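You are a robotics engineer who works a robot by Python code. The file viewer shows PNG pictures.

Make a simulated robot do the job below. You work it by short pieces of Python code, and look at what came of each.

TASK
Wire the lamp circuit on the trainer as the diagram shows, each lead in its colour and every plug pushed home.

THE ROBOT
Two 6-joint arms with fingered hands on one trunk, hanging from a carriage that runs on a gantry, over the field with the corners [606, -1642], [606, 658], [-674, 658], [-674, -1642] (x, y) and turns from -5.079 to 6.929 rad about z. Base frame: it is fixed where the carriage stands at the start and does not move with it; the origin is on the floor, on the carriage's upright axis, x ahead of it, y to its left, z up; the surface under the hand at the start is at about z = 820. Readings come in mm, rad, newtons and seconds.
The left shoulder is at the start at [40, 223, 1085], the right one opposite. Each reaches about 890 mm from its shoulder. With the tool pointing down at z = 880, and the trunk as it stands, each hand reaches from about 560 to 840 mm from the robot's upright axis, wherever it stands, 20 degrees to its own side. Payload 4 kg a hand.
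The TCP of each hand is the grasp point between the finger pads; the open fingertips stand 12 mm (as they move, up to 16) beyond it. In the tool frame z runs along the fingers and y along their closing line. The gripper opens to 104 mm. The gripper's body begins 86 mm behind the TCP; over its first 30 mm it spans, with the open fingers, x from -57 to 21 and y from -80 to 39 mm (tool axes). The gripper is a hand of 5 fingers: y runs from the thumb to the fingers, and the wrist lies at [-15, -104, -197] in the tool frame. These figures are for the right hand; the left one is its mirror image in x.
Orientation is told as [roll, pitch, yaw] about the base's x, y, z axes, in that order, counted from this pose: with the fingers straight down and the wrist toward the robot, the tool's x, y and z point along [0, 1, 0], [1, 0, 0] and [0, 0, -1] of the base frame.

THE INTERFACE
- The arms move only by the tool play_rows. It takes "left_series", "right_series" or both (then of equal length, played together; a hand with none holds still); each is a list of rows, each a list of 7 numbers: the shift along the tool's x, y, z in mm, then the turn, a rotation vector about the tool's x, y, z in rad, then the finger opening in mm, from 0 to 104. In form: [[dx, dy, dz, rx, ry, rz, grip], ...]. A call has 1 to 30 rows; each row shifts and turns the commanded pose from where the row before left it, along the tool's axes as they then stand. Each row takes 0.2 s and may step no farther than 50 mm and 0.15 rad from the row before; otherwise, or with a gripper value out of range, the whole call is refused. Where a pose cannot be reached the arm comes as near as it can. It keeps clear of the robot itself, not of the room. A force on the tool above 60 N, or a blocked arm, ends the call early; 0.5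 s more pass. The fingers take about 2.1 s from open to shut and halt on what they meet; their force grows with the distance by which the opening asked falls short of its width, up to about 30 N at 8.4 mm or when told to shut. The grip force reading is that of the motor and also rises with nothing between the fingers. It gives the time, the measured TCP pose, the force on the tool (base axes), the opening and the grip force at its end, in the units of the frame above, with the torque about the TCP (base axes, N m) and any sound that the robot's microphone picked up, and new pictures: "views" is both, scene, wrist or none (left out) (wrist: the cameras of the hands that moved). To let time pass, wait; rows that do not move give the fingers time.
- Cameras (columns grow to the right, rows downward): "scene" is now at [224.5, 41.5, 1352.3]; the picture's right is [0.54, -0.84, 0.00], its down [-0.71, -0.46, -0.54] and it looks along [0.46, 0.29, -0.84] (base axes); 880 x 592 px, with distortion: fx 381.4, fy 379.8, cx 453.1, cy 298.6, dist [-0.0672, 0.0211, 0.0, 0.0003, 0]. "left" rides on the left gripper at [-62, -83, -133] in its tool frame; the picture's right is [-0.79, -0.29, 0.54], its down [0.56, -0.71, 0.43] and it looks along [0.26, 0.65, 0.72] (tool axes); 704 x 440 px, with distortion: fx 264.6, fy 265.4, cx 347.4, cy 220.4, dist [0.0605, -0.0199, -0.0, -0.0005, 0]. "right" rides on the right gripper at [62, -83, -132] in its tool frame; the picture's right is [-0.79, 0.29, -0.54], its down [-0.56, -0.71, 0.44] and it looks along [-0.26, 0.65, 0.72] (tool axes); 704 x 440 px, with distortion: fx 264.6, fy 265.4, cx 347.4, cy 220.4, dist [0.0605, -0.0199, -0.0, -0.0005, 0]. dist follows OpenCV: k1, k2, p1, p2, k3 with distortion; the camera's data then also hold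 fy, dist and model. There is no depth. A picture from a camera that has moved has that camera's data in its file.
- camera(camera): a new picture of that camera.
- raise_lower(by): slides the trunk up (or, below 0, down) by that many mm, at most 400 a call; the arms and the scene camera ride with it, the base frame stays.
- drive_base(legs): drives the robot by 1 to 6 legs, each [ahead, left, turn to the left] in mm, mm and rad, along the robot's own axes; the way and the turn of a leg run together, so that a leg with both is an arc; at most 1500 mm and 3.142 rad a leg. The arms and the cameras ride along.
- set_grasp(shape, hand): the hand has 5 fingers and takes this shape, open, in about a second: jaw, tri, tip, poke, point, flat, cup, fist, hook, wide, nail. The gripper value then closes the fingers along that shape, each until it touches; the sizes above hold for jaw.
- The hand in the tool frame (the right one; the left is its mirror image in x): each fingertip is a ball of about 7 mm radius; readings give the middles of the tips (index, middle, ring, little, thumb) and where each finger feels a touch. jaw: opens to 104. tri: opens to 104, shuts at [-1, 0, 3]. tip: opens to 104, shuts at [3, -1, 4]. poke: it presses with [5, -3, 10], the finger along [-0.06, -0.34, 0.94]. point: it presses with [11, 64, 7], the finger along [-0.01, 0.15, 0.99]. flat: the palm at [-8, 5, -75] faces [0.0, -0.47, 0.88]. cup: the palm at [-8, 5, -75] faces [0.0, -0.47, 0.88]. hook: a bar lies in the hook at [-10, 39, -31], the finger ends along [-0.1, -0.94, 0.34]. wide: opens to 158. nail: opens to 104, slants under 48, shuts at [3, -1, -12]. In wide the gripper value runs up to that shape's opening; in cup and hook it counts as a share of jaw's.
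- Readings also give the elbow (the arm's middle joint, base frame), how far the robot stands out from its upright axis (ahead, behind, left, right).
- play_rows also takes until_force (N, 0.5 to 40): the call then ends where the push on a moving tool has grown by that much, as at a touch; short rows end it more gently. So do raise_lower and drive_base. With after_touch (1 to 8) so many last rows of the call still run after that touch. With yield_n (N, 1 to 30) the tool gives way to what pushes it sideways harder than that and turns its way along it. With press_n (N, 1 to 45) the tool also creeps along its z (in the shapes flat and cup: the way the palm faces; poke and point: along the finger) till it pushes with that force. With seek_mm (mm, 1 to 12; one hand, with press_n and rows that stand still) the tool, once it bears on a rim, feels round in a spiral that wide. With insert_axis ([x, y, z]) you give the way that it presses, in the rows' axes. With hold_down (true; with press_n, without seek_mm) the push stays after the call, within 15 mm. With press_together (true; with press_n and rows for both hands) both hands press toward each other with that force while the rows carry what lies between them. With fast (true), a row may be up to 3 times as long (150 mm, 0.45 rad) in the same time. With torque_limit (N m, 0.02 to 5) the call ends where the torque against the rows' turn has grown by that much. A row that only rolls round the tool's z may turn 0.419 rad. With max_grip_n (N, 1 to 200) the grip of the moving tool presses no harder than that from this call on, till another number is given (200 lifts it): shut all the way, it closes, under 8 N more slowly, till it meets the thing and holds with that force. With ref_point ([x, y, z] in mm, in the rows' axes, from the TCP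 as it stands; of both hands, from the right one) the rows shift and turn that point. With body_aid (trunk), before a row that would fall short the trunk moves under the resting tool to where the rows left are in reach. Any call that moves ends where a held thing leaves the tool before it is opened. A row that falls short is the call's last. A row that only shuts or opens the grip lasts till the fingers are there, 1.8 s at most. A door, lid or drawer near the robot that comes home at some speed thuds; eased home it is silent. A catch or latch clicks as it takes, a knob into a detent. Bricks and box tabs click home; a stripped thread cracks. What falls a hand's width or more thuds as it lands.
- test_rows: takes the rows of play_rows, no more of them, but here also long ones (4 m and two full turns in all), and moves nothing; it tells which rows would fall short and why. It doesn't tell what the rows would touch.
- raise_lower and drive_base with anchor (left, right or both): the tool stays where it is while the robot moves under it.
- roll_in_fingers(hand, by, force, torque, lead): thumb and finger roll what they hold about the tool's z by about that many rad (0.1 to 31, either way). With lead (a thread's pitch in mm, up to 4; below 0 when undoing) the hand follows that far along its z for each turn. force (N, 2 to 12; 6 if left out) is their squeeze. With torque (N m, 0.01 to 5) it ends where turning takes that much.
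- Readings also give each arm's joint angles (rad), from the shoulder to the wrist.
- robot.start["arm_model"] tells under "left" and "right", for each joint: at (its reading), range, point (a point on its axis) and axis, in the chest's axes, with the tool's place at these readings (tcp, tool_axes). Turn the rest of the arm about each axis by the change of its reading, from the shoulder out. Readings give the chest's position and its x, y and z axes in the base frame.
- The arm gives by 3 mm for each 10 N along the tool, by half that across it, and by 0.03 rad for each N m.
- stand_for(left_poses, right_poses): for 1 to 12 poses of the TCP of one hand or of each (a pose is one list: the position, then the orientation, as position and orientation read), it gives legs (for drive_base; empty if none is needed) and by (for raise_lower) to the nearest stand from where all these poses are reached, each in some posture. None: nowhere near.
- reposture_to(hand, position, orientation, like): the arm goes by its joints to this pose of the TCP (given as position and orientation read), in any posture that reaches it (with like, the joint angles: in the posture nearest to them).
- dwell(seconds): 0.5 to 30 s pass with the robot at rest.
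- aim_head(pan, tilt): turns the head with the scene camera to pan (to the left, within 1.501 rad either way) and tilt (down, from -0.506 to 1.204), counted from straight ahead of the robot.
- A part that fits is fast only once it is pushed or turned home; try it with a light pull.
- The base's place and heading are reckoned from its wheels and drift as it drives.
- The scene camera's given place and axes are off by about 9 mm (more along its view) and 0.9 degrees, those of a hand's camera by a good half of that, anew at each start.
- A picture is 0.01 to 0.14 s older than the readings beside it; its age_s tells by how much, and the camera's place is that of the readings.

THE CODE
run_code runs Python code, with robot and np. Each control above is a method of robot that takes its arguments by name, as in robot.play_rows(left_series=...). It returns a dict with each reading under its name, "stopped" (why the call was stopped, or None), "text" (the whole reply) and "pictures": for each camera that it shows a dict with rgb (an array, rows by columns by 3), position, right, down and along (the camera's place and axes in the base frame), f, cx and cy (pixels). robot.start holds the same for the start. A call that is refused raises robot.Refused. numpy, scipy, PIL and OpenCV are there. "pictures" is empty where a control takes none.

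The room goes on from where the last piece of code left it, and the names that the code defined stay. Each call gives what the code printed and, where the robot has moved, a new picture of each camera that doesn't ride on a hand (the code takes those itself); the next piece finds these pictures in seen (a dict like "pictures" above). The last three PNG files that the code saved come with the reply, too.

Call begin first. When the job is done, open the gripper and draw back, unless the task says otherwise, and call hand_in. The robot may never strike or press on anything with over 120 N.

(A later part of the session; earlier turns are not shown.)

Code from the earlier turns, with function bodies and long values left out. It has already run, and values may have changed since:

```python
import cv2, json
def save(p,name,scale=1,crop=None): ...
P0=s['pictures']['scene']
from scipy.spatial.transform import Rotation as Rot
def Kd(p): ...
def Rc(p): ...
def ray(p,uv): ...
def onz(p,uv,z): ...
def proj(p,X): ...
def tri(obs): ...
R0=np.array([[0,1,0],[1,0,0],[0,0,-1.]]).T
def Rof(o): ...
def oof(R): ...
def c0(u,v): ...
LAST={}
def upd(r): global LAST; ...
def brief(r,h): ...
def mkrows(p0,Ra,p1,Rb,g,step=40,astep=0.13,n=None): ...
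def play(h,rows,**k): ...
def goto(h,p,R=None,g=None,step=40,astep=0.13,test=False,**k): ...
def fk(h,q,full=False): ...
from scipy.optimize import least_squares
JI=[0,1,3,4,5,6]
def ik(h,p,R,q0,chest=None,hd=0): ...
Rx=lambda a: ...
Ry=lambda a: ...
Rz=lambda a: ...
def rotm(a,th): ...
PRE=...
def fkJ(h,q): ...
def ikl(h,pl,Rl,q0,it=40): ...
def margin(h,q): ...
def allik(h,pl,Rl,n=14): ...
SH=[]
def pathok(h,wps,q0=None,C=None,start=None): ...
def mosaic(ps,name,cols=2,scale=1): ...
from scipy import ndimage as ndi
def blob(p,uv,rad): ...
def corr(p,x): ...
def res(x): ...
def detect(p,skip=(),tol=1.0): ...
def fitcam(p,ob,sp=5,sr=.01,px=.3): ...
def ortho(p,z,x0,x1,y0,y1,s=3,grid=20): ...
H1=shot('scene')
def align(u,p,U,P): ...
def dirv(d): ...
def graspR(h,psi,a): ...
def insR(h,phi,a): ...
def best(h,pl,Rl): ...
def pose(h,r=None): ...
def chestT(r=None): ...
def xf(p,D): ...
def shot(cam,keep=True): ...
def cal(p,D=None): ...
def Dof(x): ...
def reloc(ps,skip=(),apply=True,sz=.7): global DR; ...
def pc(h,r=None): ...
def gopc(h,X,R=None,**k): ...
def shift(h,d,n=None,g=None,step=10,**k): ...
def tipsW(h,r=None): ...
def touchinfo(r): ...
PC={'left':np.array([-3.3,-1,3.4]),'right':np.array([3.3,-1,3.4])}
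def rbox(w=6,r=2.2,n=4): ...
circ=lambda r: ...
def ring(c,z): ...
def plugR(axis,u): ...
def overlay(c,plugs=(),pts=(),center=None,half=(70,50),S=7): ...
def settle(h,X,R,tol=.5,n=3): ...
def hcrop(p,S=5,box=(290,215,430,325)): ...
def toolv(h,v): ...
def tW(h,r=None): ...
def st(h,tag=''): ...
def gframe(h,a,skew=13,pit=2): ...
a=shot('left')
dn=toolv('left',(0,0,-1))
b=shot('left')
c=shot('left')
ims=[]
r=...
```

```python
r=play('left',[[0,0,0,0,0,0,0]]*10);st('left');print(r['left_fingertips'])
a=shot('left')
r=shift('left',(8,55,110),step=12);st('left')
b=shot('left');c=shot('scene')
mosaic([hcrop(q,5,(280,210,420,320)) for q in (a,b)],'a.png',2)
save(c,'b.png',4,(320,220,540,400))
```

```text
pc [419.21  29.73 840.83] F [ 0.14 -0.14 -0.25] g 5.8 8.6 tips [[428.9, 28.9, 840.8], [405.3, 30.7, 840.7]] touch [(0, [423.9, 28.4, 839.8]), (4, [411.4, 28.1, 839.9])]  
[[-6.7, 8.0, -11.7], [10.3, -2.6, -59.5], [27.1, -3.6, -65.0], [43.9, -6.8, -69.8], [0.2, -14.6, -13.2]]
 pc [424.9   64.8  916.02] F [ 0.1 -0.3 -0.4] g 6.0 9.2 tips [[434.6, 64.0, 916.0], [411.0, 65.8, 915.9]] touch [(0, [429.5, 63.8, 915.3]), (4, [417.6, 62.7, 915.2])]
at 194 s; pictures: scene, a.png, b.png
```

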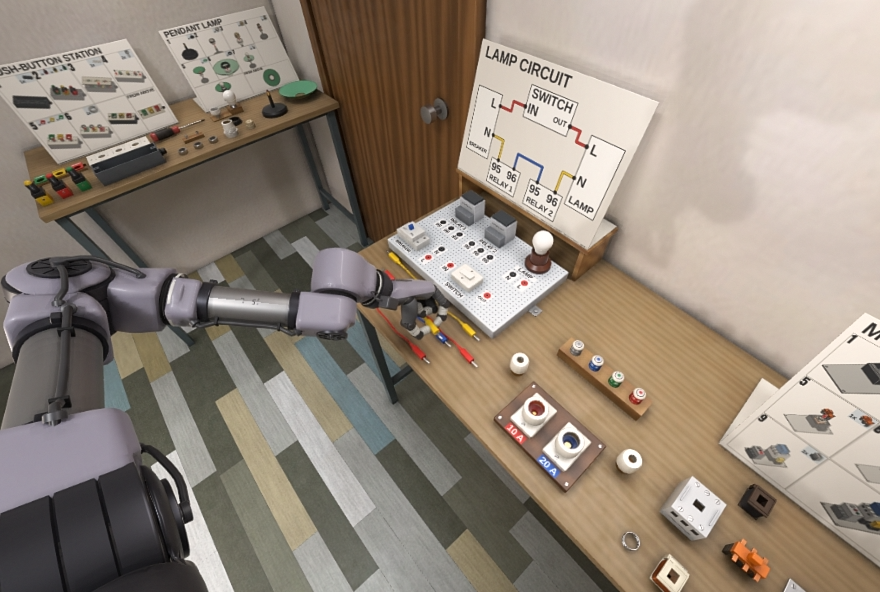

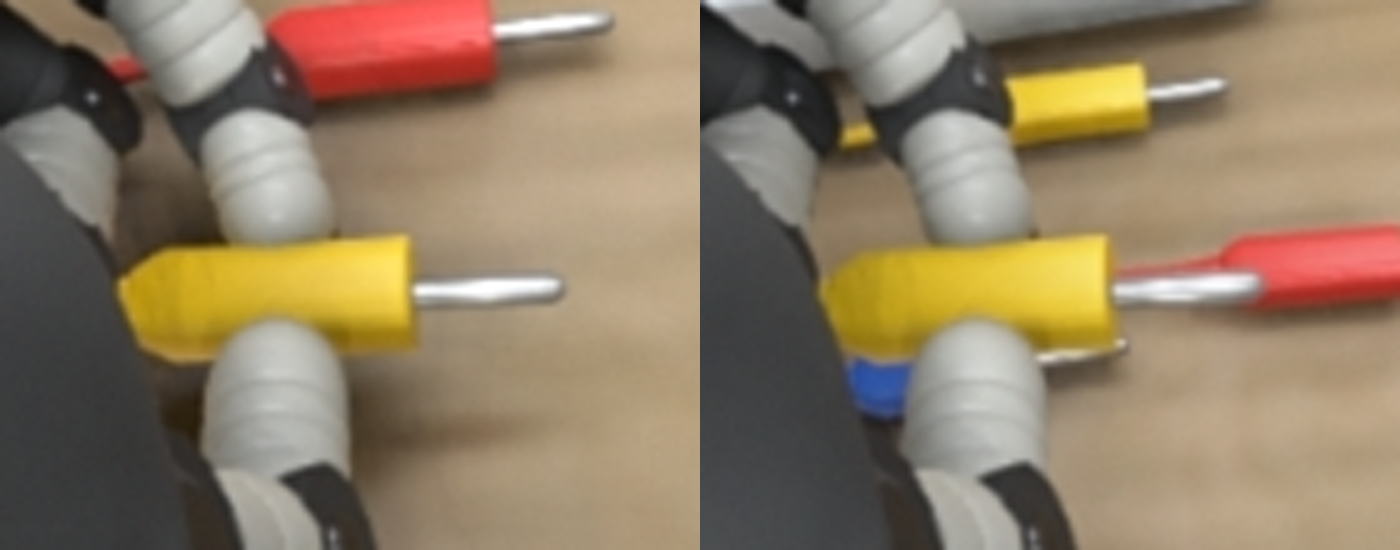

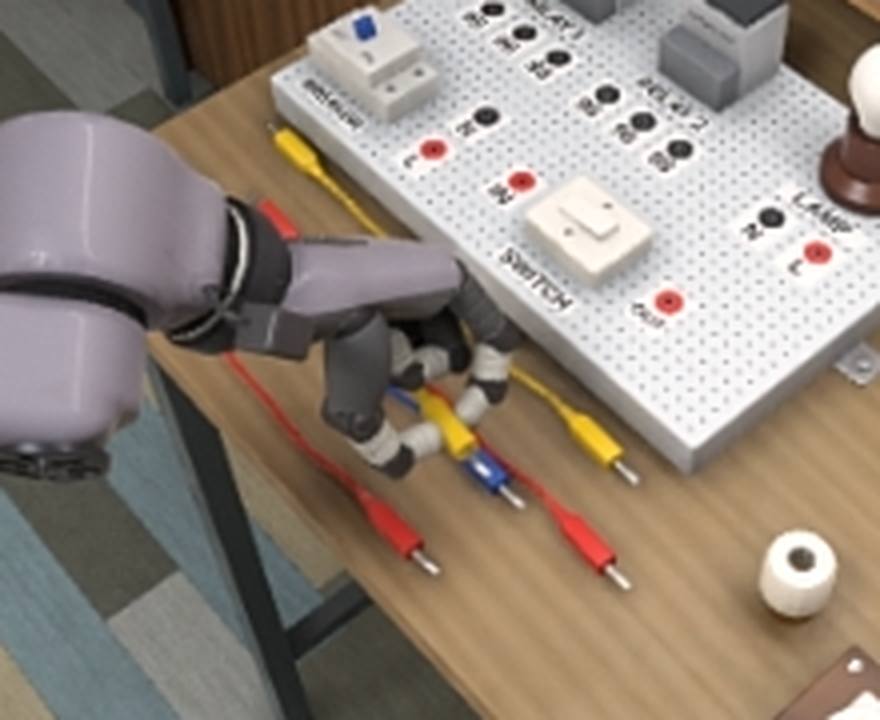

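```python
print(LAST['text'])
for o in pathok('left',[(pose('left')[0]+[80,0,0],pose('left')[1]),(pose('left')[0]+[100,50,60],pose('left')[1])]):print(o)
```

```text
time: 193.9
left_position: [425.6, 64.0, 905.1]
left_orientation: [-0.442, 0.063, 0.216]
left_contact_force: [0.1, -0.3, -0.4]
left_ft_torque: [-0.01, 0.0, 0.02]
left_grip_width: 6.0
left_finger_force: 9.2
left_shape: nail
left_fingertips: [[-6.7, 8.0, -11.7], [10.3, -2.6, -59.5], [27.1, -3.6, -65.0], [43.9, -6.8, -69.8], [0.2, -14.6, -13.2]]
left_touch: [[-5.4, 3.0, -11.2], -, -, -, [-3.7, -8.8, -11.0]]
left_joint angles: [-0.497, 1.422, 0.0, 2.149, 0.836, -0.571, 1.204]
left_elbow: [23.9, 237.1, 1176.9]
left hand out of reach, approached as far as the arm can: row 8 (row 8: the arm can't take that pose from this posture; short by 6.0 mm and 0.0 rad)
right_position: [519.7, -696.9, 1109.5]
right_orientation: [0.522, 0.003, -0.004]
right_contact_force: [-1.1, 0.0, -0.5]
right_ft_torque: [0.02, -0.03, -0.02]
right_grip_width: 14.0
right_finger_force: 0.1
right_shape: tip
right_fingertips: [[7.4, 13.1, 4.2], [-9.5, -4.2, -46.4], [-26.0, -7.1, -55.2], [-41.2, -9.7, -62.1], [-0.8, -15.8, 2.1]]
right_joint angles: [0.583, 0.888, 0.0, 1.936, 1.278, -1.552, 0.634]
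right_elbow: [165.3, -816.9, 1070.7]
left joints allow a turn about the tool's z of: [0.0, -0.873]
trunk travel left (down, up): [-569.0, 231.0]
robot x, y, heading: [-18.7, -324.3, 0.002]
stands out: [582.0, 94.0, 636.0, 568.0]
chest position: [-20.2, -325.7, 1235.3]
chest axes: [[1.0, 0.0, 0.0], [0.0, 1.0, -0.0001], [0.0, 0.0001, 1.0]]
head pan, tilt: [0.85, 0.899]
(0.47, 0.0, [0.1, 0.7, 1.9, 0.9, -1.3, 0.6], 'elbow', [87.0, 128.0, 987.0], 'wrist', [393.0, 138.0, 1081.0])
(0.64, 0.0, [0.3, 0.9, 1.8, 1.0, -1.3, 0.6], 'elbow', [112.0, 161.0, 1031.0], 'wrist', [413.0, 188.0, 1141.0])
at 194 s; pictures: none, as the robot has not moved
```

```python
def ikb(h,P,Rs,Q,it=30):
    # batch IK in the chest frame
    m=PRE[h];Q=np.array(Q,float);N=len(Q);rg=m['rg']
    for _ in range(it+1):
        R=np.tile(np.eye(3),(N,1,1));t=np.zeros((N,3));pts=[];ax=[]
        for i in JI:
            a=m['a'][i];c=m['c'][i];pts.append(R@c+t);ax.append(R@a)
            K=np.array([[0,-a[2],a[1]],[a[2],0,-a[0]],[-a[1],a[0],0]]);th=(Q[:,i]-m['at'][i])[:,None,None]
            Ri=np.eye(3)+np.sin(th)*K+(1-np.cos(th))*(K@K)
            t=t+np.einsum('nij,nj->ni',R,c-Ri@c);R=R@Ri
        p=R@m['tcp']+t;pts=np.stack(pts,1);ax=np.stack(ax,1);Rt=R@m['T']
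        e=np.c_[(P-p)/200,Rot.from_matrix(Rs@Rt.transpose(0,2,1)).as_rotvec()];n=np.linalg.norm(e,axis=1)
        Jt=np.concatenate([np.cross(ax,p[:,None]-pts)/200,ax],2)
        if _==it:break
        d=np.linalg.solve(Jt@Jt.transpose(0,2,1)+(1e-4+.02*n*n)[:,None,None]*np.eye(6),Jt@e[:,:,None])[:,:,0]
        d*=np.minimum(1,.5/np.maximum(np.abs(d).max(1),1e-9))[:,None]
        Q[:,JI]+=d;Q=np.clip(Q,rg[:,0],rg[:,1])
    mg=np.minimum(Q[:,JI]-rg[JI,0],rg[JI,1]-Q[:,JI]).min(1)
    sv=np.linalg.svd(Jt,compute_uv=False)[:,-1]
    return Q,n,mg,sv,pts
def bestb(h,P,Rs):
    P=np.array(P,float);Rs=np.array(Rs);N=len(P);sg=1 if h=='left' else -1
    B=np.full(N,-1.);BQ=np.zeros((N,7));BS=np.zeros(N)
    for q5,q7 in [(0.6,.2),(-.6,-.5),(1.4,-.5),(0,-1.5)]:
        Q,n,mg,sv,pts=ikb(h,P,Rs,np.tile([.4,.2,0,1.5,sg*q5*(1 if h=='left' else -1),-1.3,sg*q7*(1 if h=='left' else -1)],(N,1)))
        ok=(n<2e-3)&(Q[:,5]<0)&(Q[:,1]<1.7)&(mg>B);B[ok]=mg[ok];BQ[ok]=Q[ok];BS[ok]=sv[ok]
    return B,BQ,BS
ys=list(range(-100,301,50));xs=[500,600,700,800]
def rmap(nm,R,zs=(-400,)):
    for z in zs:
        P=[(x,y,z) for x in xs for y in ys];B,Q,S=bestb('left',P,[R]*len(P))
        print(nm,z);print('\n'.join(str(x)+' '+' '.join('  . ' if b<0 else '%4.2f'%b for b in row) for x,row in zip(xs,B.reshape(len(xs),-1))))
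print(ys)
for phi in [-45,-70,-95]:
    rmap(f'ins phi{phi} a60',insR('left',phi,60),(-380,))
for phi in [-30,-60]:
    rmap(f'ins phi{phi} a90',insR('left',phi,90),(-380,))
    rmap(f'ins phi{phi} a120',insR('left',phi,120),(-380,))
for yaw,lean in [(-20,-50),(-40,-50),(-40,-80),(-20,-80)]:
    rmap(f'hold yaw{yaw} lean{lean}',Rz(yaw)@Rx(lean)@R0,(-130,-330))
```

```text
[-100, -50, 0, 50, 100, 150, 200, 250, 300]
ins phi-45 a60 -380
500   .    .    .    .    .    .  0.03 0.26 0.39
600   .    .    .    .    .  0.00 0.15 0.30 0.47
700   .    .    .    .  0.02 0.12 0.22 0.33 0.45
800   .    .    .    .  0.13 0.20 0.27 0.35 0.43
ins phi-70 a60 -380
500   .    .    .    .    .  0.11 0.35 0.37 0.40
600   .    .    .    .  0.06 0.21 0.37 0.53 0.69
700   .    .    .  0.06 0.16 0.27 0.38 0.49 0.60
800   .    .    .    .  0.24 0.31 0.39   .    . 
ins phi-95 a60 -380
500   .    .    .    .  0.19 0.40 0.46 0.49 0.56
600   .    .    .  0.12 0.26 0.40 0.55 0.58 0.61
700   .  0.03 0.11 0.21 0.30 0.40 0.51 0.60 0.64
800   .    .    .    .    .    .    .    .    . 
ins phi-30 a90 -380
500   .    .    .    .    .  0.05 0.25 0.46 0.48
600   .    .    .    .  0.03 0.16 0.30 0.44 0.58
700   .    .    .  0.05 0.14 0.23 0.33 0.43 0.53
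800   .    .    .    .    .    .    .    .    . 
ins phi-30 a120 -380
500   .    .    .  0.07 0.25 0.36 0.42 0.49 0.56
600   .    .  0.07 0.18 0.30 0.42 0.48 0.49 0.51
700   .  0.09 0.16 0.24 0.33 0.42 0.50 0.47   . 
800   .    .    .    .    .    .    .    .    . 
ins phi-60 a90 -380
500   .    .    .    .  0.08 0.26 0.32 0.39 0.48
600   .    .    .  0.06 0.18 0.31 0.43 0.45 0.47
700   .  0.01 0.08 0.16 0.25 0.34 0.43 0.52 0.60
800   .    .    .    .    .    .    .    .    . 
ins phi-60 a120 -380
500   .    .  0.06 0.14 0.12 0.13 0.15 0.17 0.19
600 0.01 0.08 0.16 0.25 0.32 0.29 0.28 0.27 0.28
700   .    .    .    .    .    .    .    .    . 
800   .    .    .    .    .    .    .    .    . 
hold yaw-20 lean-50 -130
500   .    .  0.00 0.05 0.17 0.31 0.43 0.52 0.55
600   .  0.05 0.18 0.23 0.24 0.27 0.29 0.30 0.29
700 0.08 0.16 0.26 0.35 0.41 0.39 0.37 0.35   . 
800   .    .    .    .    .    .    .    .    . 
hold yaw-20 lean-50 -330
500   .    .  0.13 0.31 0.47 0.53 0.60 0.64 0.65
600 0.00 0.10 0.22 0.34 0.46 0.53 0.53 0.51 0.49
700   .  0.20 0.28 0.36 0.45 0.53   .    .    . 
800   .    .    .    .    .    .    .    .    . 
hold yaw-40 lean-50 -130
500   .    .    .  0.01 0.07 0.12 0.15 0.15 0.12
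600 0.06 0.16 0.15 0.13 0.11 0.09 0.07 0.04   . 
700   .    .    .    .    .    .    .    .    . 
800   .    .    .    .    .    .    .    .    . 
hold yaw-40 lean-50 -330
500   .  0.09 0.22 0.23 0.24 0.26 0.27 0.26 0.23
600 0.10 0.18 0.28 0.36 0.33 0.30 0.27 0.24   . 
700   .    .    .    .    .    .    .    .    . 
800   .    .    .    .    .    .    .    .    . 
hold yaw-40 lean-80 -130
500 0.07 0.22 0.30 0.33 0.34 0.34 0.31 0.24 0.15
600 0.18 0.28 0.34 0.30 0.25 0.20 0.13 0.04   . 
700   .    .    .    .    .    .    .    .    . 
800   .    .    .    .    .    .    .    .    . 
hold yaw-40 lean-80 -330
500 0.16 0.26 0.37 0.34 0.31 0.27 0.21 0.13 0.02
600   .    .    .    .    .    .    .    .    . 
700   .    .    .    .    .    .    .    .    . 
800   .    .    .    .    .    .    .    .    . 
hold yaw-20 lean-80 -130
500   .  0.09 0.30 0.46 0.48 0.54 0.63 0.75 0.65
600 0.08 0.21 0.34 0.48 0.58 0.57 0.55 0.50 0.41
700 0.19 0.28 0.37 0.46 0.55 0.52   .    .    . 
800   .    .    .    .    .    .    .    .    . 
hold yaw-20 lean-80 -330
500 0.08 0.21 0.35 0.50 0.64 0.70 0.67 0.61 0.52
600 0.18 0.27 0.37 0.47 0.57 0.59 0.52 0.43   . 
700   .    .    .    .    .    .    .    .    . 
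800   .    .    .    .    .    .    .    .    .
at 194 s; pictures: none, as the robot has not moved
```

```python
def pathpc(h,wps,**k): return pathok(h,[(np.array(X,float)-R@PC[h],R) for X,R in wps],**k)
def safego(h,wps,mm=.04,**k):
    out=pathpc(h,wps)
    if any(o[0]<mm or o[1]>.003 for o in out):
        for o in out:print(o)
        raise RuntimeError('path not ok')
    for X,R in wps:
        r=gopc(h,X,R,**k)
        if 'out of reach' in r['text'] or r['stopped']:
            print([l for l in r['text'].split('\n') if 'reach' in l]);raise RuntimeError('fell short')
    return r
r=play('left',[[0,0,0,0,0,0,0]]*6,max_grip_n=30);st('left');print(r['left_fingertips'])
a=shot('left')
Rg=pose('left')[1]
w=[((480,70,916),Rg),((520,110,950),Rg),((530,170,960),insR('left',-20,70)),((540,220,960),insR('left',-45,25))]
for o in pathpc('left',w):print(o)
safego('left',w,step=20,astep=.08,mm=0.02);st('left')
b=shot('left');c=shot('scene')
mosaic([hcrop(a,5,(280,210,420,320)),hcrop(b,5,(280,210,420,320))],'a.png',2)
save(c,'b.png',5,(320,180,540,380));save(b,'c.png',2)
```

```text
pc [424.89  65.   916.02] F [ 0.07  0.29 -0.03] g 4.8 13.4 tips [[435.3, 63.2, 915.5], [412.3, 64.9, 916.0]] touch [(0, [429.7, 64.7, 914.2]), (4, [417.7, 61.8, 914.6])]  
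[[-7.5, 8.5, -10.8], [10.3, -2.6, -59.5], [27.1, -3.6, -65.0], [43.9, -6.8, -69.8], [-1.1, -13.6, -12.8]]
(0.52, 0.0, [0.0, 0.9, 2.0, 0.9, -1.1, 0.7], 'elbow', [55.0, 159.0, 1012.0], 'wrist', [368.0, 144.0, 1081.0])
(0.61, 0.0, [0.2, 0.9, 1.8, 1.0, -1.3, 0.6], 'elbow', [102.0, 156.0, 1021.0], 'wrist', [408.0, 184.0, 1115.0])
(0.66, 0.0, [0.3, 0.7, 1.9, 0.5, -1.3, -0.1], 'elbow', [115.0, 123.0, 991.0], 'wrist', [403.0, 146.0, 1128.0])
(0.63, 0.0, [-0.1, 0.8, 1.7, 0.1, -0.3, -0.3], 'elbow', [30.0, 152.0, 1002.0], 'wrist', [344.0, 181.0, 1032.0])
 pc [541.39 218.16 959.35] F [-0.1  0.5 -0.5] g 5.2 14.2 tips [[546.7, 211.3, 957.5], [532.5, 227.1, 959.2]] touch [(0, [545.0, 215.0, 957.1]), (4, [537.7, 223.6, 958.4])]
at 206 s; pictures: scene, a.png, b.png, c.png
```

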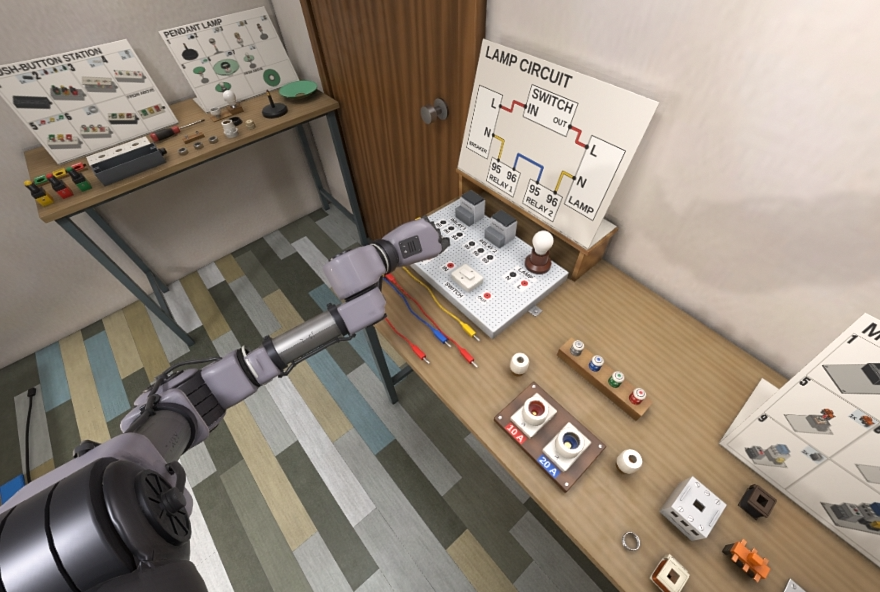

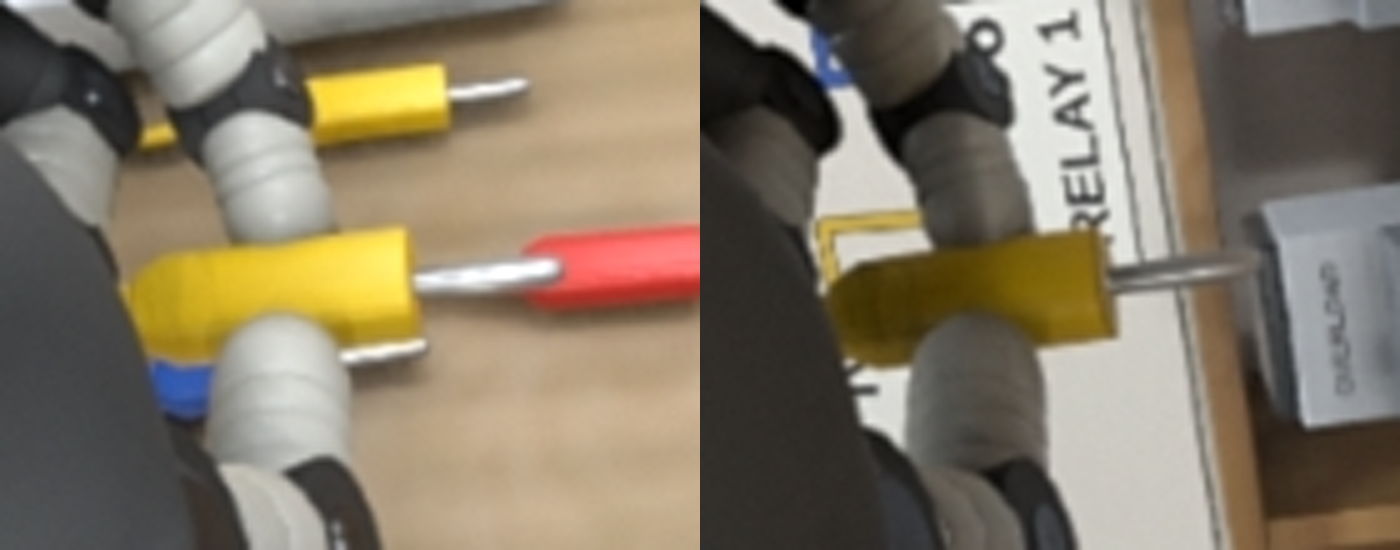

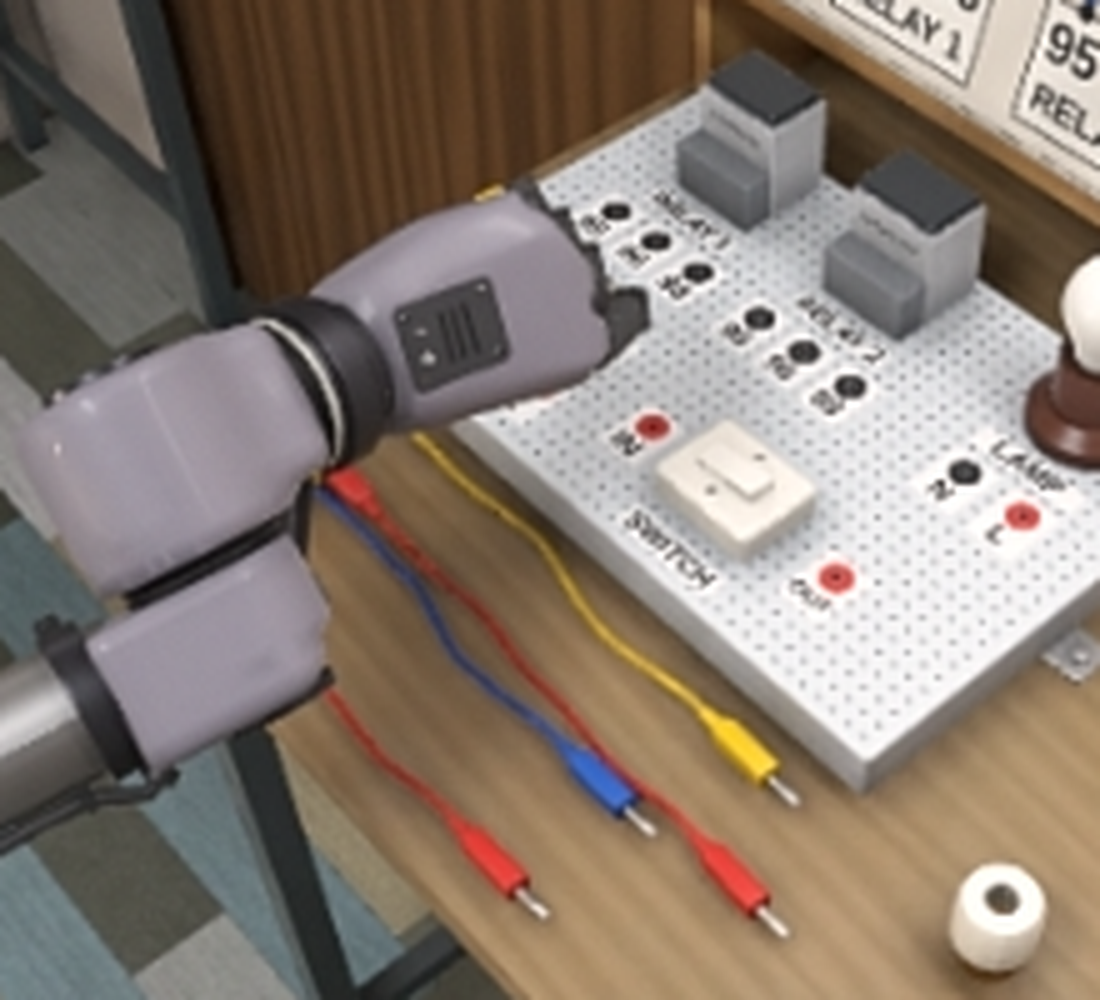

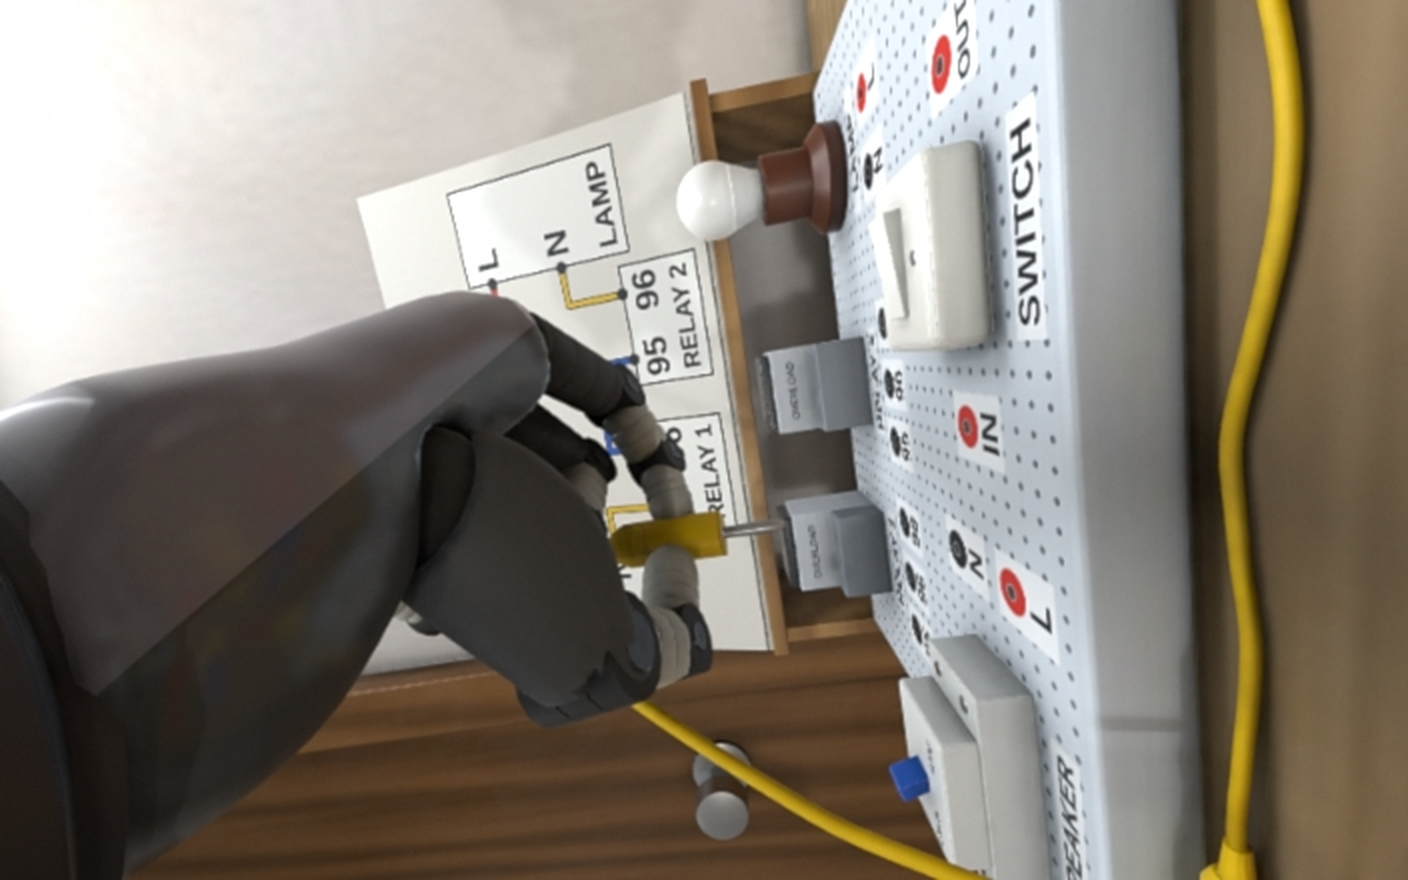

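```python
def chroma(im,col):
    im=im.astype(np.float32);R,G,B=im[...,0],im[...,1],im[...,2]
    d={'y':np.minimum(R,G*1.15)-B,'r':R-np.maximum(G,B),'b':B-np.maximum(R,G*.8)}[col]
    return d/(im.max(2)+15)
DIM=dict(w=6.,r=2.4,L=30.,pin=18.)
def model(d=None):
    d=d or DIM
    body=np.vstack([ring(rbox(d['w'],d['r'],7),0),ring(rbox(d['w'],d['r'],7),-d['L']),ring(circ(3.6),-d['L']-4)])
    pin=np.vstack([ring(circ(1.9),0),ring(circ(1.9),d['pin']-2),ring(circ(1.2),d['pin']-.5),ring(circ(.3),d['pin'])])
    return body,pin
BODY,PIN=model()
def sil(c,M,O,R,step=1.5):
    uv=proj(c,M@R.T+O);idx=cv2.convexHull(uv.astype(np.float32),returnPoints=False)[:,0];cen=uv[idx].mean(0);out=[]
    for i,j in zip(idx,np.roll(idx,-1)):
        d=uv[j]-uv[i];L=np.linalg.norm(d)
        if L<.3:continue
        n=np.array([d[1],-d[0]])/L
        if n@(uv[i]-cen)<0:n=-n
        k=max(1,int(round(L/step)))
        for t in (np.arange(k)+.5)/k: out.append((M[i]*(1-t)+M[j]*t,n,min(1,L/step)))
    return out
def samp(im,uv):
    if im.ndim==2: return ndi.map_coordinates(im,[uv[...,1],uv[...,0]],order=1,mode='nearest')
    return np.stack([samp(im[...,k],uv) for k in range(3)],-1)
def edges(c,col,O,R,rad,skipf=None,dim=None,usepin=True):
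    body,pin=model(dim);rgb=np.asarray(c['rgb']).astype(np.float32);ch=chroma(rgb,col);E=[]
    ts=np.arange(-rad-1,rad+1.01,.25)
    bh=cv2.convexHull(proj(c,body@R.T+O).astype(np.float32))
    inside=np.median(samp(ch,proj(c,np.array([[0,0,-z] for z in range(3,26,2)])@R.T+O)))
    for kind,M in [('b',body),('p',pin)]:
        if kind=='p' and not usepin:continue
        for X,n,w in sil(c,M,O,R):
            if skipf and skipf(X,kind):continue
            uv=proj(c,R@X+O)[0];line=uv+ts[:,None]*n
            if kind=='b':
                v=samp(ch,line);g=v[:-6]-v[6:];t=ts[3:-3]
                cg=np.linalg.norm(samp(rgb,line)[:-6]-samp(rgb,line)[6:],axis=1)
                sc=g*np.exp(-(t/(1.6*rad))**2);k=np.argmax(sc)
                if g[k]<.10 or k in(0,len(g)-1):continue
                lo=max(0,k-3);ww=np.maximum(g[lo:k+4]-.5*g[k],0);tt=(ww*t[lo:k+4]).sum()/ww.sum()
            else:
                if cv2.pointPolygonTest(bh,(float(uv[0]),float(uv[1])),True)>-2:continue
                v=samp(rgb,line);g=np.linalg.norm(v[:-4]-v[4:],axis=1);t=ts[2:-2]
                sc=g*np.exp(-(t/(.6*rad))**2)*(t>-1.3);k=np.argmax(sc)
                if g[k]<12 or k in(0,len(g)-1):continue
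                tt=t[k];w*=.6
            E.append((X,n,uv+tt*n,w,kind))
    return E
def fitplug(cs,col,O,R,sig=(3,3,3,.15,.15,.15),piv=0.,skipf=None,rads=(4,3,2,1.5),usepin=True,verbose=True):
    # params in the plug frame, about the point piv (on the axis)
    O0,R0_=np.array(O,float),R.copy();c0_=O0+R0_@[0,0,piv];x=np.zeros(6)
    def ps(x):
        R=R0_@Rot.from_rotvec(x[3:]).as_matrix();return c0_+R0_@x[:3]-R@[0,0,piv],R
    for rad in rads:
        O,R=ps(x);Es=[edges(c,col,O,R,rad*min(1,max(.45,c['f']/np.linalg.norm(O-c['position'])/1.6)),skipf,usepin=usepin) for c in cs]
        def f(x):
            O,R=ps(x);r=[]
            for c,E in zip(cs,Es):
                if not E:continue
                uv=proj(c,np.array([e[0] for e in E])@R.T+O)
                r.append(((uv-np.array([e[2] for e in E]))*np.array([e[1] for e in E])).sum(1)*np.array([e[3] for e in E])/.5)
            return np.concatenate(r+[x/np.array(sig)])
        o=least_squares(f,x,x_scale=[1,1,1,.03,.03,.03],loss='cauchy');x=o.x
    sd=np.sqrt(np.diag(np.linalg.inv(o.jac.T@o.jac)))
    if verbose:print('fit d',x[:3],np.degrees(x[3:]),'sd',sd[:3],np.degrees(sd[3:]),'n',[len(E) for E in Es],'med',np.round(np.median(np.abs(o.fun[:-6]))*.5,2))
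    O,R=ps(x);return O,R,Es
def posew(p,h):
    a,b=p['raw'][h];return p['D'][0]@a+p['D'][1],p['D'][0]@b
def showfit(c,O,R,E=(),pts=(),half=(60,45),S=7):
    o=overlay(c,[(O,R)],pts,O,half,S);uv=proj(c,O)[0];im=c['rgb']
    u0=int(np.clip(uv[0]-half[0],0,im.shape[1]-2*half[0]));v0=int(np.clip(uv[1]-half[1],0,im.shape[0]-2*half[1]))
    for e in E:
        q=(e[2]-[u0,v0]+.5)*S-.5;cv2.circle(o,(int(round(q[0])),int(round(q[1]))),1,(0,0,255),-1)
    return o
Ls=[q for q in SH if q['cam']=='left']
out=[]
for p in [Ls[-7],Ls[-2],Ls[-1]]:
    c=cal(p);tp,tR=posew(p,'left');u,ax=gframe('left',25);tips=p['tips']['left'];mid=(tips[0]+tips[4])/2+[0,.5,1.5]
    Rp=tR@plugR(ax,u);O=tp+tR@(mid+ax*16)
    O,R,Es=fitplug([c],'y',O,Rp,sig=(2,2,4,.15,.15,.15),piv=-16,skipf=lambda X,k:k=='b' and (-25<X[2]<-7 or X[2]<-31))
    print('tool: face',tR.T@(O-tp),'axis',tR.T@R[:,2],'tip',tR.T@(O+R[:,2]*18-tp))
    out.append(showfit(c,O,R,Es[0],S=6))
mosaic(out,'a.png')
```

```text
fit d [-0.48  2.14  1.24] [ 3.   -3.65 -1.55] sd [0.6  1.2  0.35] [3.42 1.66 3.62] n [70] med 0.18
tool: face [-19.08  -7.65  -4.99] axis [-0.84 -0.28  0.47] tip [-34.22 -12.63   3.39]
fit d [ 0.24 -2.09 -0.93] [ 5.    0.24 10.53] sd [0.6  1.19 0.15] [1.42 0.58 2.15] n [85] med 0.15
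tool: face [-16.14  -4.68  -0.81] axis [-0.84 -0.2   0.5 ] tip [-31.32  -8.29   8.18]
fit d [ 3.45 -5.41 -1.97] [-3.36 -0.99 16.48] sd [0.66 1.36 0.22] [2.81 0.98 1.78] n [80] med 0.14
tool: face [-15.55  -2.8   -0.93] axis [-0.9  -0.25  0.37] tip [-31.67  -7.23   5.74]
at 206 s; pictures: a.png
```

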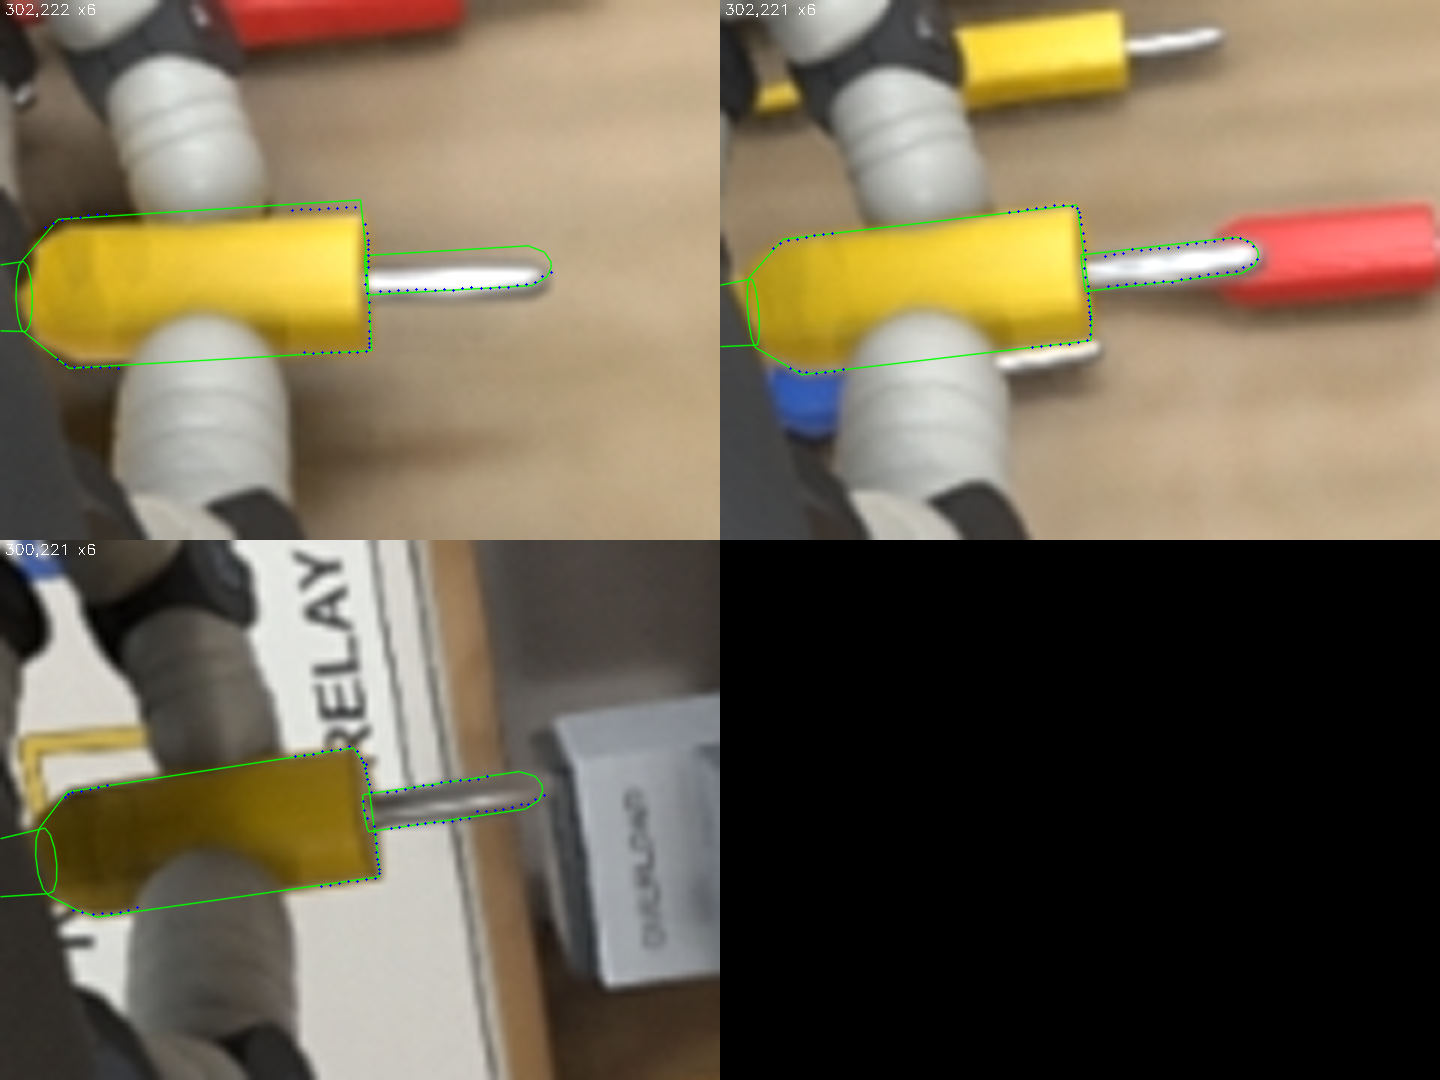

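```python
a=SH[-2] if SH[-2]['cam']=='left' else [q for q in SH if q['cam']=='left'][-1]
r=upd(robot.dwell(seconds=8));st('left');b=shot('left')
mosaic([hcrop(a,7,(300,235,405,300)),hcrop(b,7,(300,235,405,300))],'a.png',1)
# dimensions from the lying red plug (right end of red1) and others, seen in several views
Ls=[q for q in SH if q['cam']=='left']
for i,q in enumerate(Ls):
    c=cal(q);print(i,c['position'].round(),proj(c,(461,16,824))[0].round(),proj(c,(475,300,824))[0].round())
```

```text
pc [541.18 218.17 959.29] F [-0.05 -0.04 -0.25] g 5.2 13.2 tips [[546.5, 211.3, 957.5], [532.3, 227.1, 959.1]] touch [(0, [545.5, 216.0, 957.6]), (4, [537.1, 223.6, 958.4])]  
0 [ 452.  380. 1179.] [667. 331.] [438. 402.]
1 [ 444.  380. 1080.] [746. 282.] [454. 369.]
2 [ 534.  337. 1096.] [-857.   90.] [612. 505.]
3 [ 515.  320. 1042.] [ 7385. -2575.] [721. 312.]
4 [ 568.  278. 1101.] [-8990. -7011.] [407. 624.]
5 [ 563.  302. 1106.] [740. 488.] [392. 669.]
6 [ 552.  276. 1110.] [590. 332.] [397. 633.]
7 [ 574.  192. 1126.] [636. 576.] [230. 684.]
8 [ 515.  305. 1129.] [627. 319.] [366. 396.]
9 [ 494.  258. 1128.] [653. 401.] [334. 511.]
10 [ 521.  123. 1130.] [581. 552.] [197. 526.]
11 [ 420.   57. 1123.] [385. 340.] [105. 336.]
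12 [351. -68. 994.] [233. 218.] [-124.  213.]
13 [ 352.   46. 1007.] [357. 247.] [-48. 232.]
14 [350.  44. 985.] [357. 230.] [-81. 211.]
15 [350.  46. 986.] [359. 229.] [-77. 210.]
16 [ 349.   47. 1005.] [358. 243.] [-45. 227.]
17 [ 349.   47. 1005.] [358. 243.] [-45. 227.]
18 [362.  39. 992.] [362. 230.] [-59. 211.]
19 [364.  40. 992.] [365. 231.] [-56. 213.]
20 [364.  39. 996.] [363. 234.] [-50. 216.]
21 [ 351. -154.  971.] [271. 246.] [119. 291.]
22 [353.   6. 992.] [353. 236.] [  6. 274.]
23 [353.   5. 976.] [350. 226.] [-16. 268.]
24 [346.   4. 970.] [346. 212.] [-21. 255.]
25 [348.   4. 970.] [346. 214.] [-22. 257.]
26 [347.   6. 984.] [352. 224.] [  2. 264.]
27 [347.   6. 984.] [352. 224.] [  2. 264.]
28 [347.   6. 984.] [352. 224.] [  2. 264.]
29 [347.   6. 984.] [352. 224.] [  2. 264.]
30 [347.   6. 984.] [352. 224.] [  2. 264.]
31 [ 351.   43. 1060.] [400. 267.] [119. 296.]
32 [ 351.   43. 1059.] [400. 268.] [119. 296.]
33 [390. 168. 937.] [-5386. 11612.] [721. 490.]
34 [390. 168. 937.] [-5427. 11653.] [720. 491.]
at 214 s; pictures: scene, a.png
```

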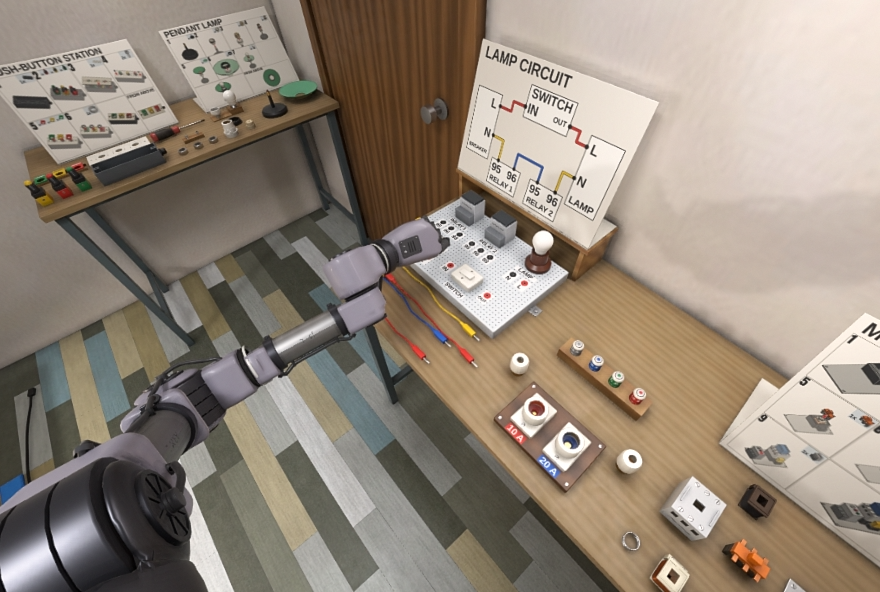

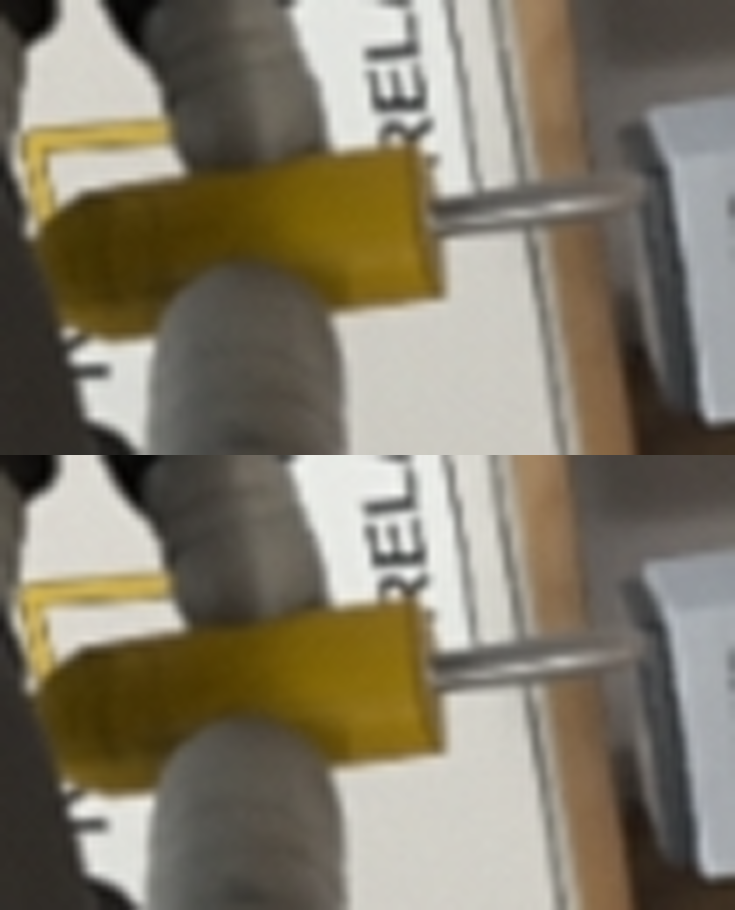

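```python
def fitdims(items):
    dim=dict(DIM);X=np.array([it[2] for it in items],float)
    for rad in [4,3,2,1.5,1.5]:
        Es=[]
        for (c,col,_,tz,sk),x in zip(items,X):
            O=np.array([x[0],x[1],tz+dim['w']]);R=plugR(dirv(x[2]),dirv(x[2]+90));E=edges(c,col,O,R,rad,sk,dim);Es.append(E)
        def f(v):
            d=dict(w=v[0],r=v[1],L=v[2],pin=v[3]);b,pn=model(d);r=[]
            for (c,col,_,tz,sk),x,E in zip(items,v[4:].reshape(-1,3),Es):
                O=np.array([x[0],x[1],tz+d['w']]);R=plugR(dirv(x[2]),dirv(x[2]+90))
                ub=proj(c,b@R.T+O);up=proj(c,pn@R.T+O)
                for e in E:
                    u=ub if e[4]=='b' else up
                    r.append(((u@e[1]).max()-e[2]@e[1])*e[3]/.4)
            return np.r_[r,(v[1]-2.4)/1]
        o=least_squares(f,np.r_[[dim[k] for k in['w','r','L','pin']],X.ravel()],loss='cauchy',diff_step=1e-4)
        dim=dict(zip(['w','r','L','pin'],o.x[:4]));X=o.x[4:].reshape(-1,3)
    return dim,X,Es
items=[(cal(Ls[1]),'r',(475.5,316.5,90),820,None),(cal(Ls[11]),'r',(459.8,-1,-94),818,None),(cal(Ls[11]),'y',(426,9,-90),818,None),(cal(Ls[11]),'b',(455,69,-90),818,None),(cal(Ls[14]),'y',(425,9,-90),818,lambda X,k:k=='b' and X[2]<-33),(cal(Ls[8]),'r',(475.5,316.5,90),820,None)]
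dim,X,Es=fitdims(items);print(dim);print(X)
DIM.update({k:float(v) for k,v in dim.items()});BODY,PIN=model()
mosaic([showfit(it[0],np.array([x[0],x[1],it[3]+DIM['w']]),plugR(dirv(x[2]),dirv(x[2]+90)),E,half=(55,25),S=6) for it,x,E in zip(items,X,Es)],'a.png')
```

```text
{'w': np.float64(6.346959869240008), 'r': np.float64(3.1803244555164905), 'L': np.float64(31.543295660718044), 'pin': np.float64(15.866791945552869)}
[[475.42 317.3   88.73]
 [461.25  -1.86 -95.19]
 [425.99   7.61 -92.84]
 [455.76  68.7  -92.33]
 [425.57   5.77 -91.62]
 [474.76 317.09  88.79]]
at 214 s; pictures: a.png
```

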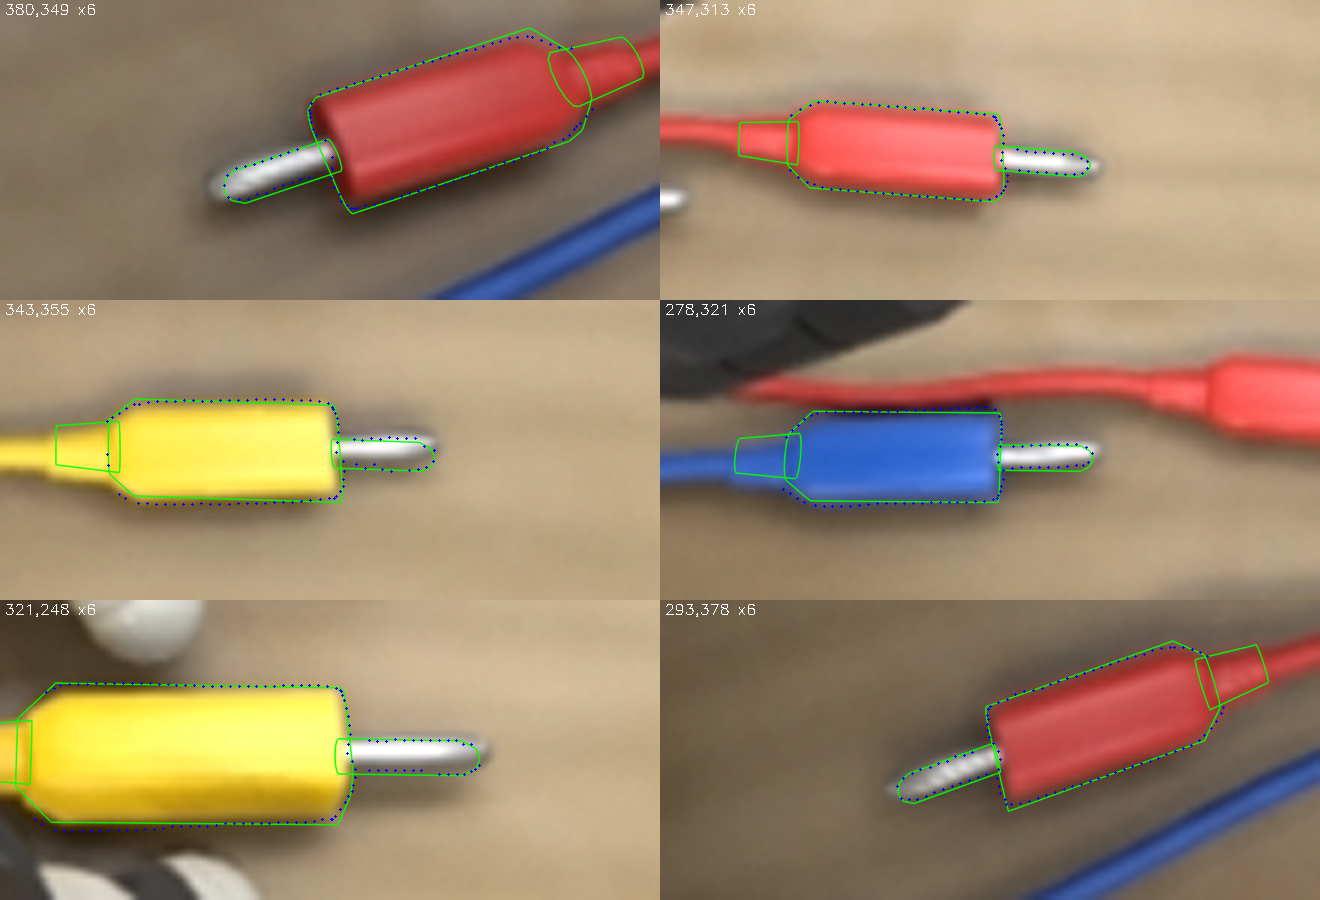

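```python
DIM.update(w=6.2,r=3.,L=30.5,pin=17.8);BODY,PIN=model()
def toolortho(c,tp,tR,ax,val,rngA,rngB,s=4):
    # plane tool[ax]=val; picture columns: first other axis, rows: second other axis
    o=[i for i in range(3) if i!=ax];A,B=np.meshgrid(np.arange(*rngA,1/s),np.arange(*rngB,1/s))
    P=np.zeros((A.size,3));P[:,ax]=val;P[:,o[0]]=A.ravel();P[:,o[1]]=B.ravel()
    uv=proj(c,P@tR.T+tp).astype(np.float32)
    im=cv2.remap(np.asarray(c['rgb']),uv[:,0].reshape(A.shape),uv[:,1].reshape(A.shape),cv2.INTER_CUBIC);ov=im.copy()
    for v in range(int(np.ceil(rngA[0]/20))*20,rngA[1],20):
        x=int((v-rngA[0])*s);cv2.line(ov,(x,0),(x,9999),(0,255,255),1);cv2.putText(im,str(v),(x+2,12),0,.4,(255,255,255),1);cv2.putText(ov,str(v),(x+2,12),0,.4,(255,255,255),1)
    for v in range(int(np.ceil(rngB[0]/20))*20,rngB[1],20):
        y=int((v-rngB[0])*s);cv2.line(ov,(0,y),(9999,y),(0,255,255),1);cv2.putText(im,str(v),(2,y-2),0,.4,(255,255,255),1);cv2.putText(ov,str(v),(2,y-2),0,.4,(255,255,255),1)
    return cv2.addWeighted(im,.7,ov,.3,0)
Ss=[q for q in SH if q['cam']=='scene']
a=toolortho(cal(H1),*H1['tcp'],0,-8,(-170,70),(-260,30),3)
q=Ss[-2];b=toolortho(cal(q),*posew(q,'left'),0,-8,(-170,70),(-260,30),3)
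mosaic([a,b],'a.png')
def T(*obs): 
    X,e=tri([(cal(SH[i]),np.array(uv,float)) for i,uv in obs]);return X.round(1),np.abs(e).max()
print('lever',T((1,(358,236)),(2,(431,326)),(3,(530,205)),(4,(334,388))))
print('breaker top front right',T((2,(497,338)),(3,(634,212)),(4,(379,424))))
print('switch rocker',T((1,(541,189)),(5,(519,357)),(8,(472,226))))
print('bulb',T((1,(518,60)),(5,(499,168)),(7,(406,208)),(8,(485,65))))
print('relay2 top',T((1,(424,100)),(2,(483,93)),(4,(516,171)),(5,(386,198))))
save(ortho(cal(SH[4]),849,520,800,150,400,3),'b.png');save(ortho(cal(P0),849,500,860,-160,420,2),'c.png')
```

```text
lever (array([584.5, 344.6, 888.3]), np.float64(2.7))
breaker top front right (array([565.4, 315.2, 866.4]), np.float64(18.1))
switch rocker (array([588.2, 148.3, 874.5]), np.float64(2.7))
bulb (array([744.7,  76.3, 932. ]), np.float64(2.8))
relay2 top (array([762.3, 194.5, 902.9]), np.float64(1.8))
at 214 s; pictures: a.png, b.png, c.png
```

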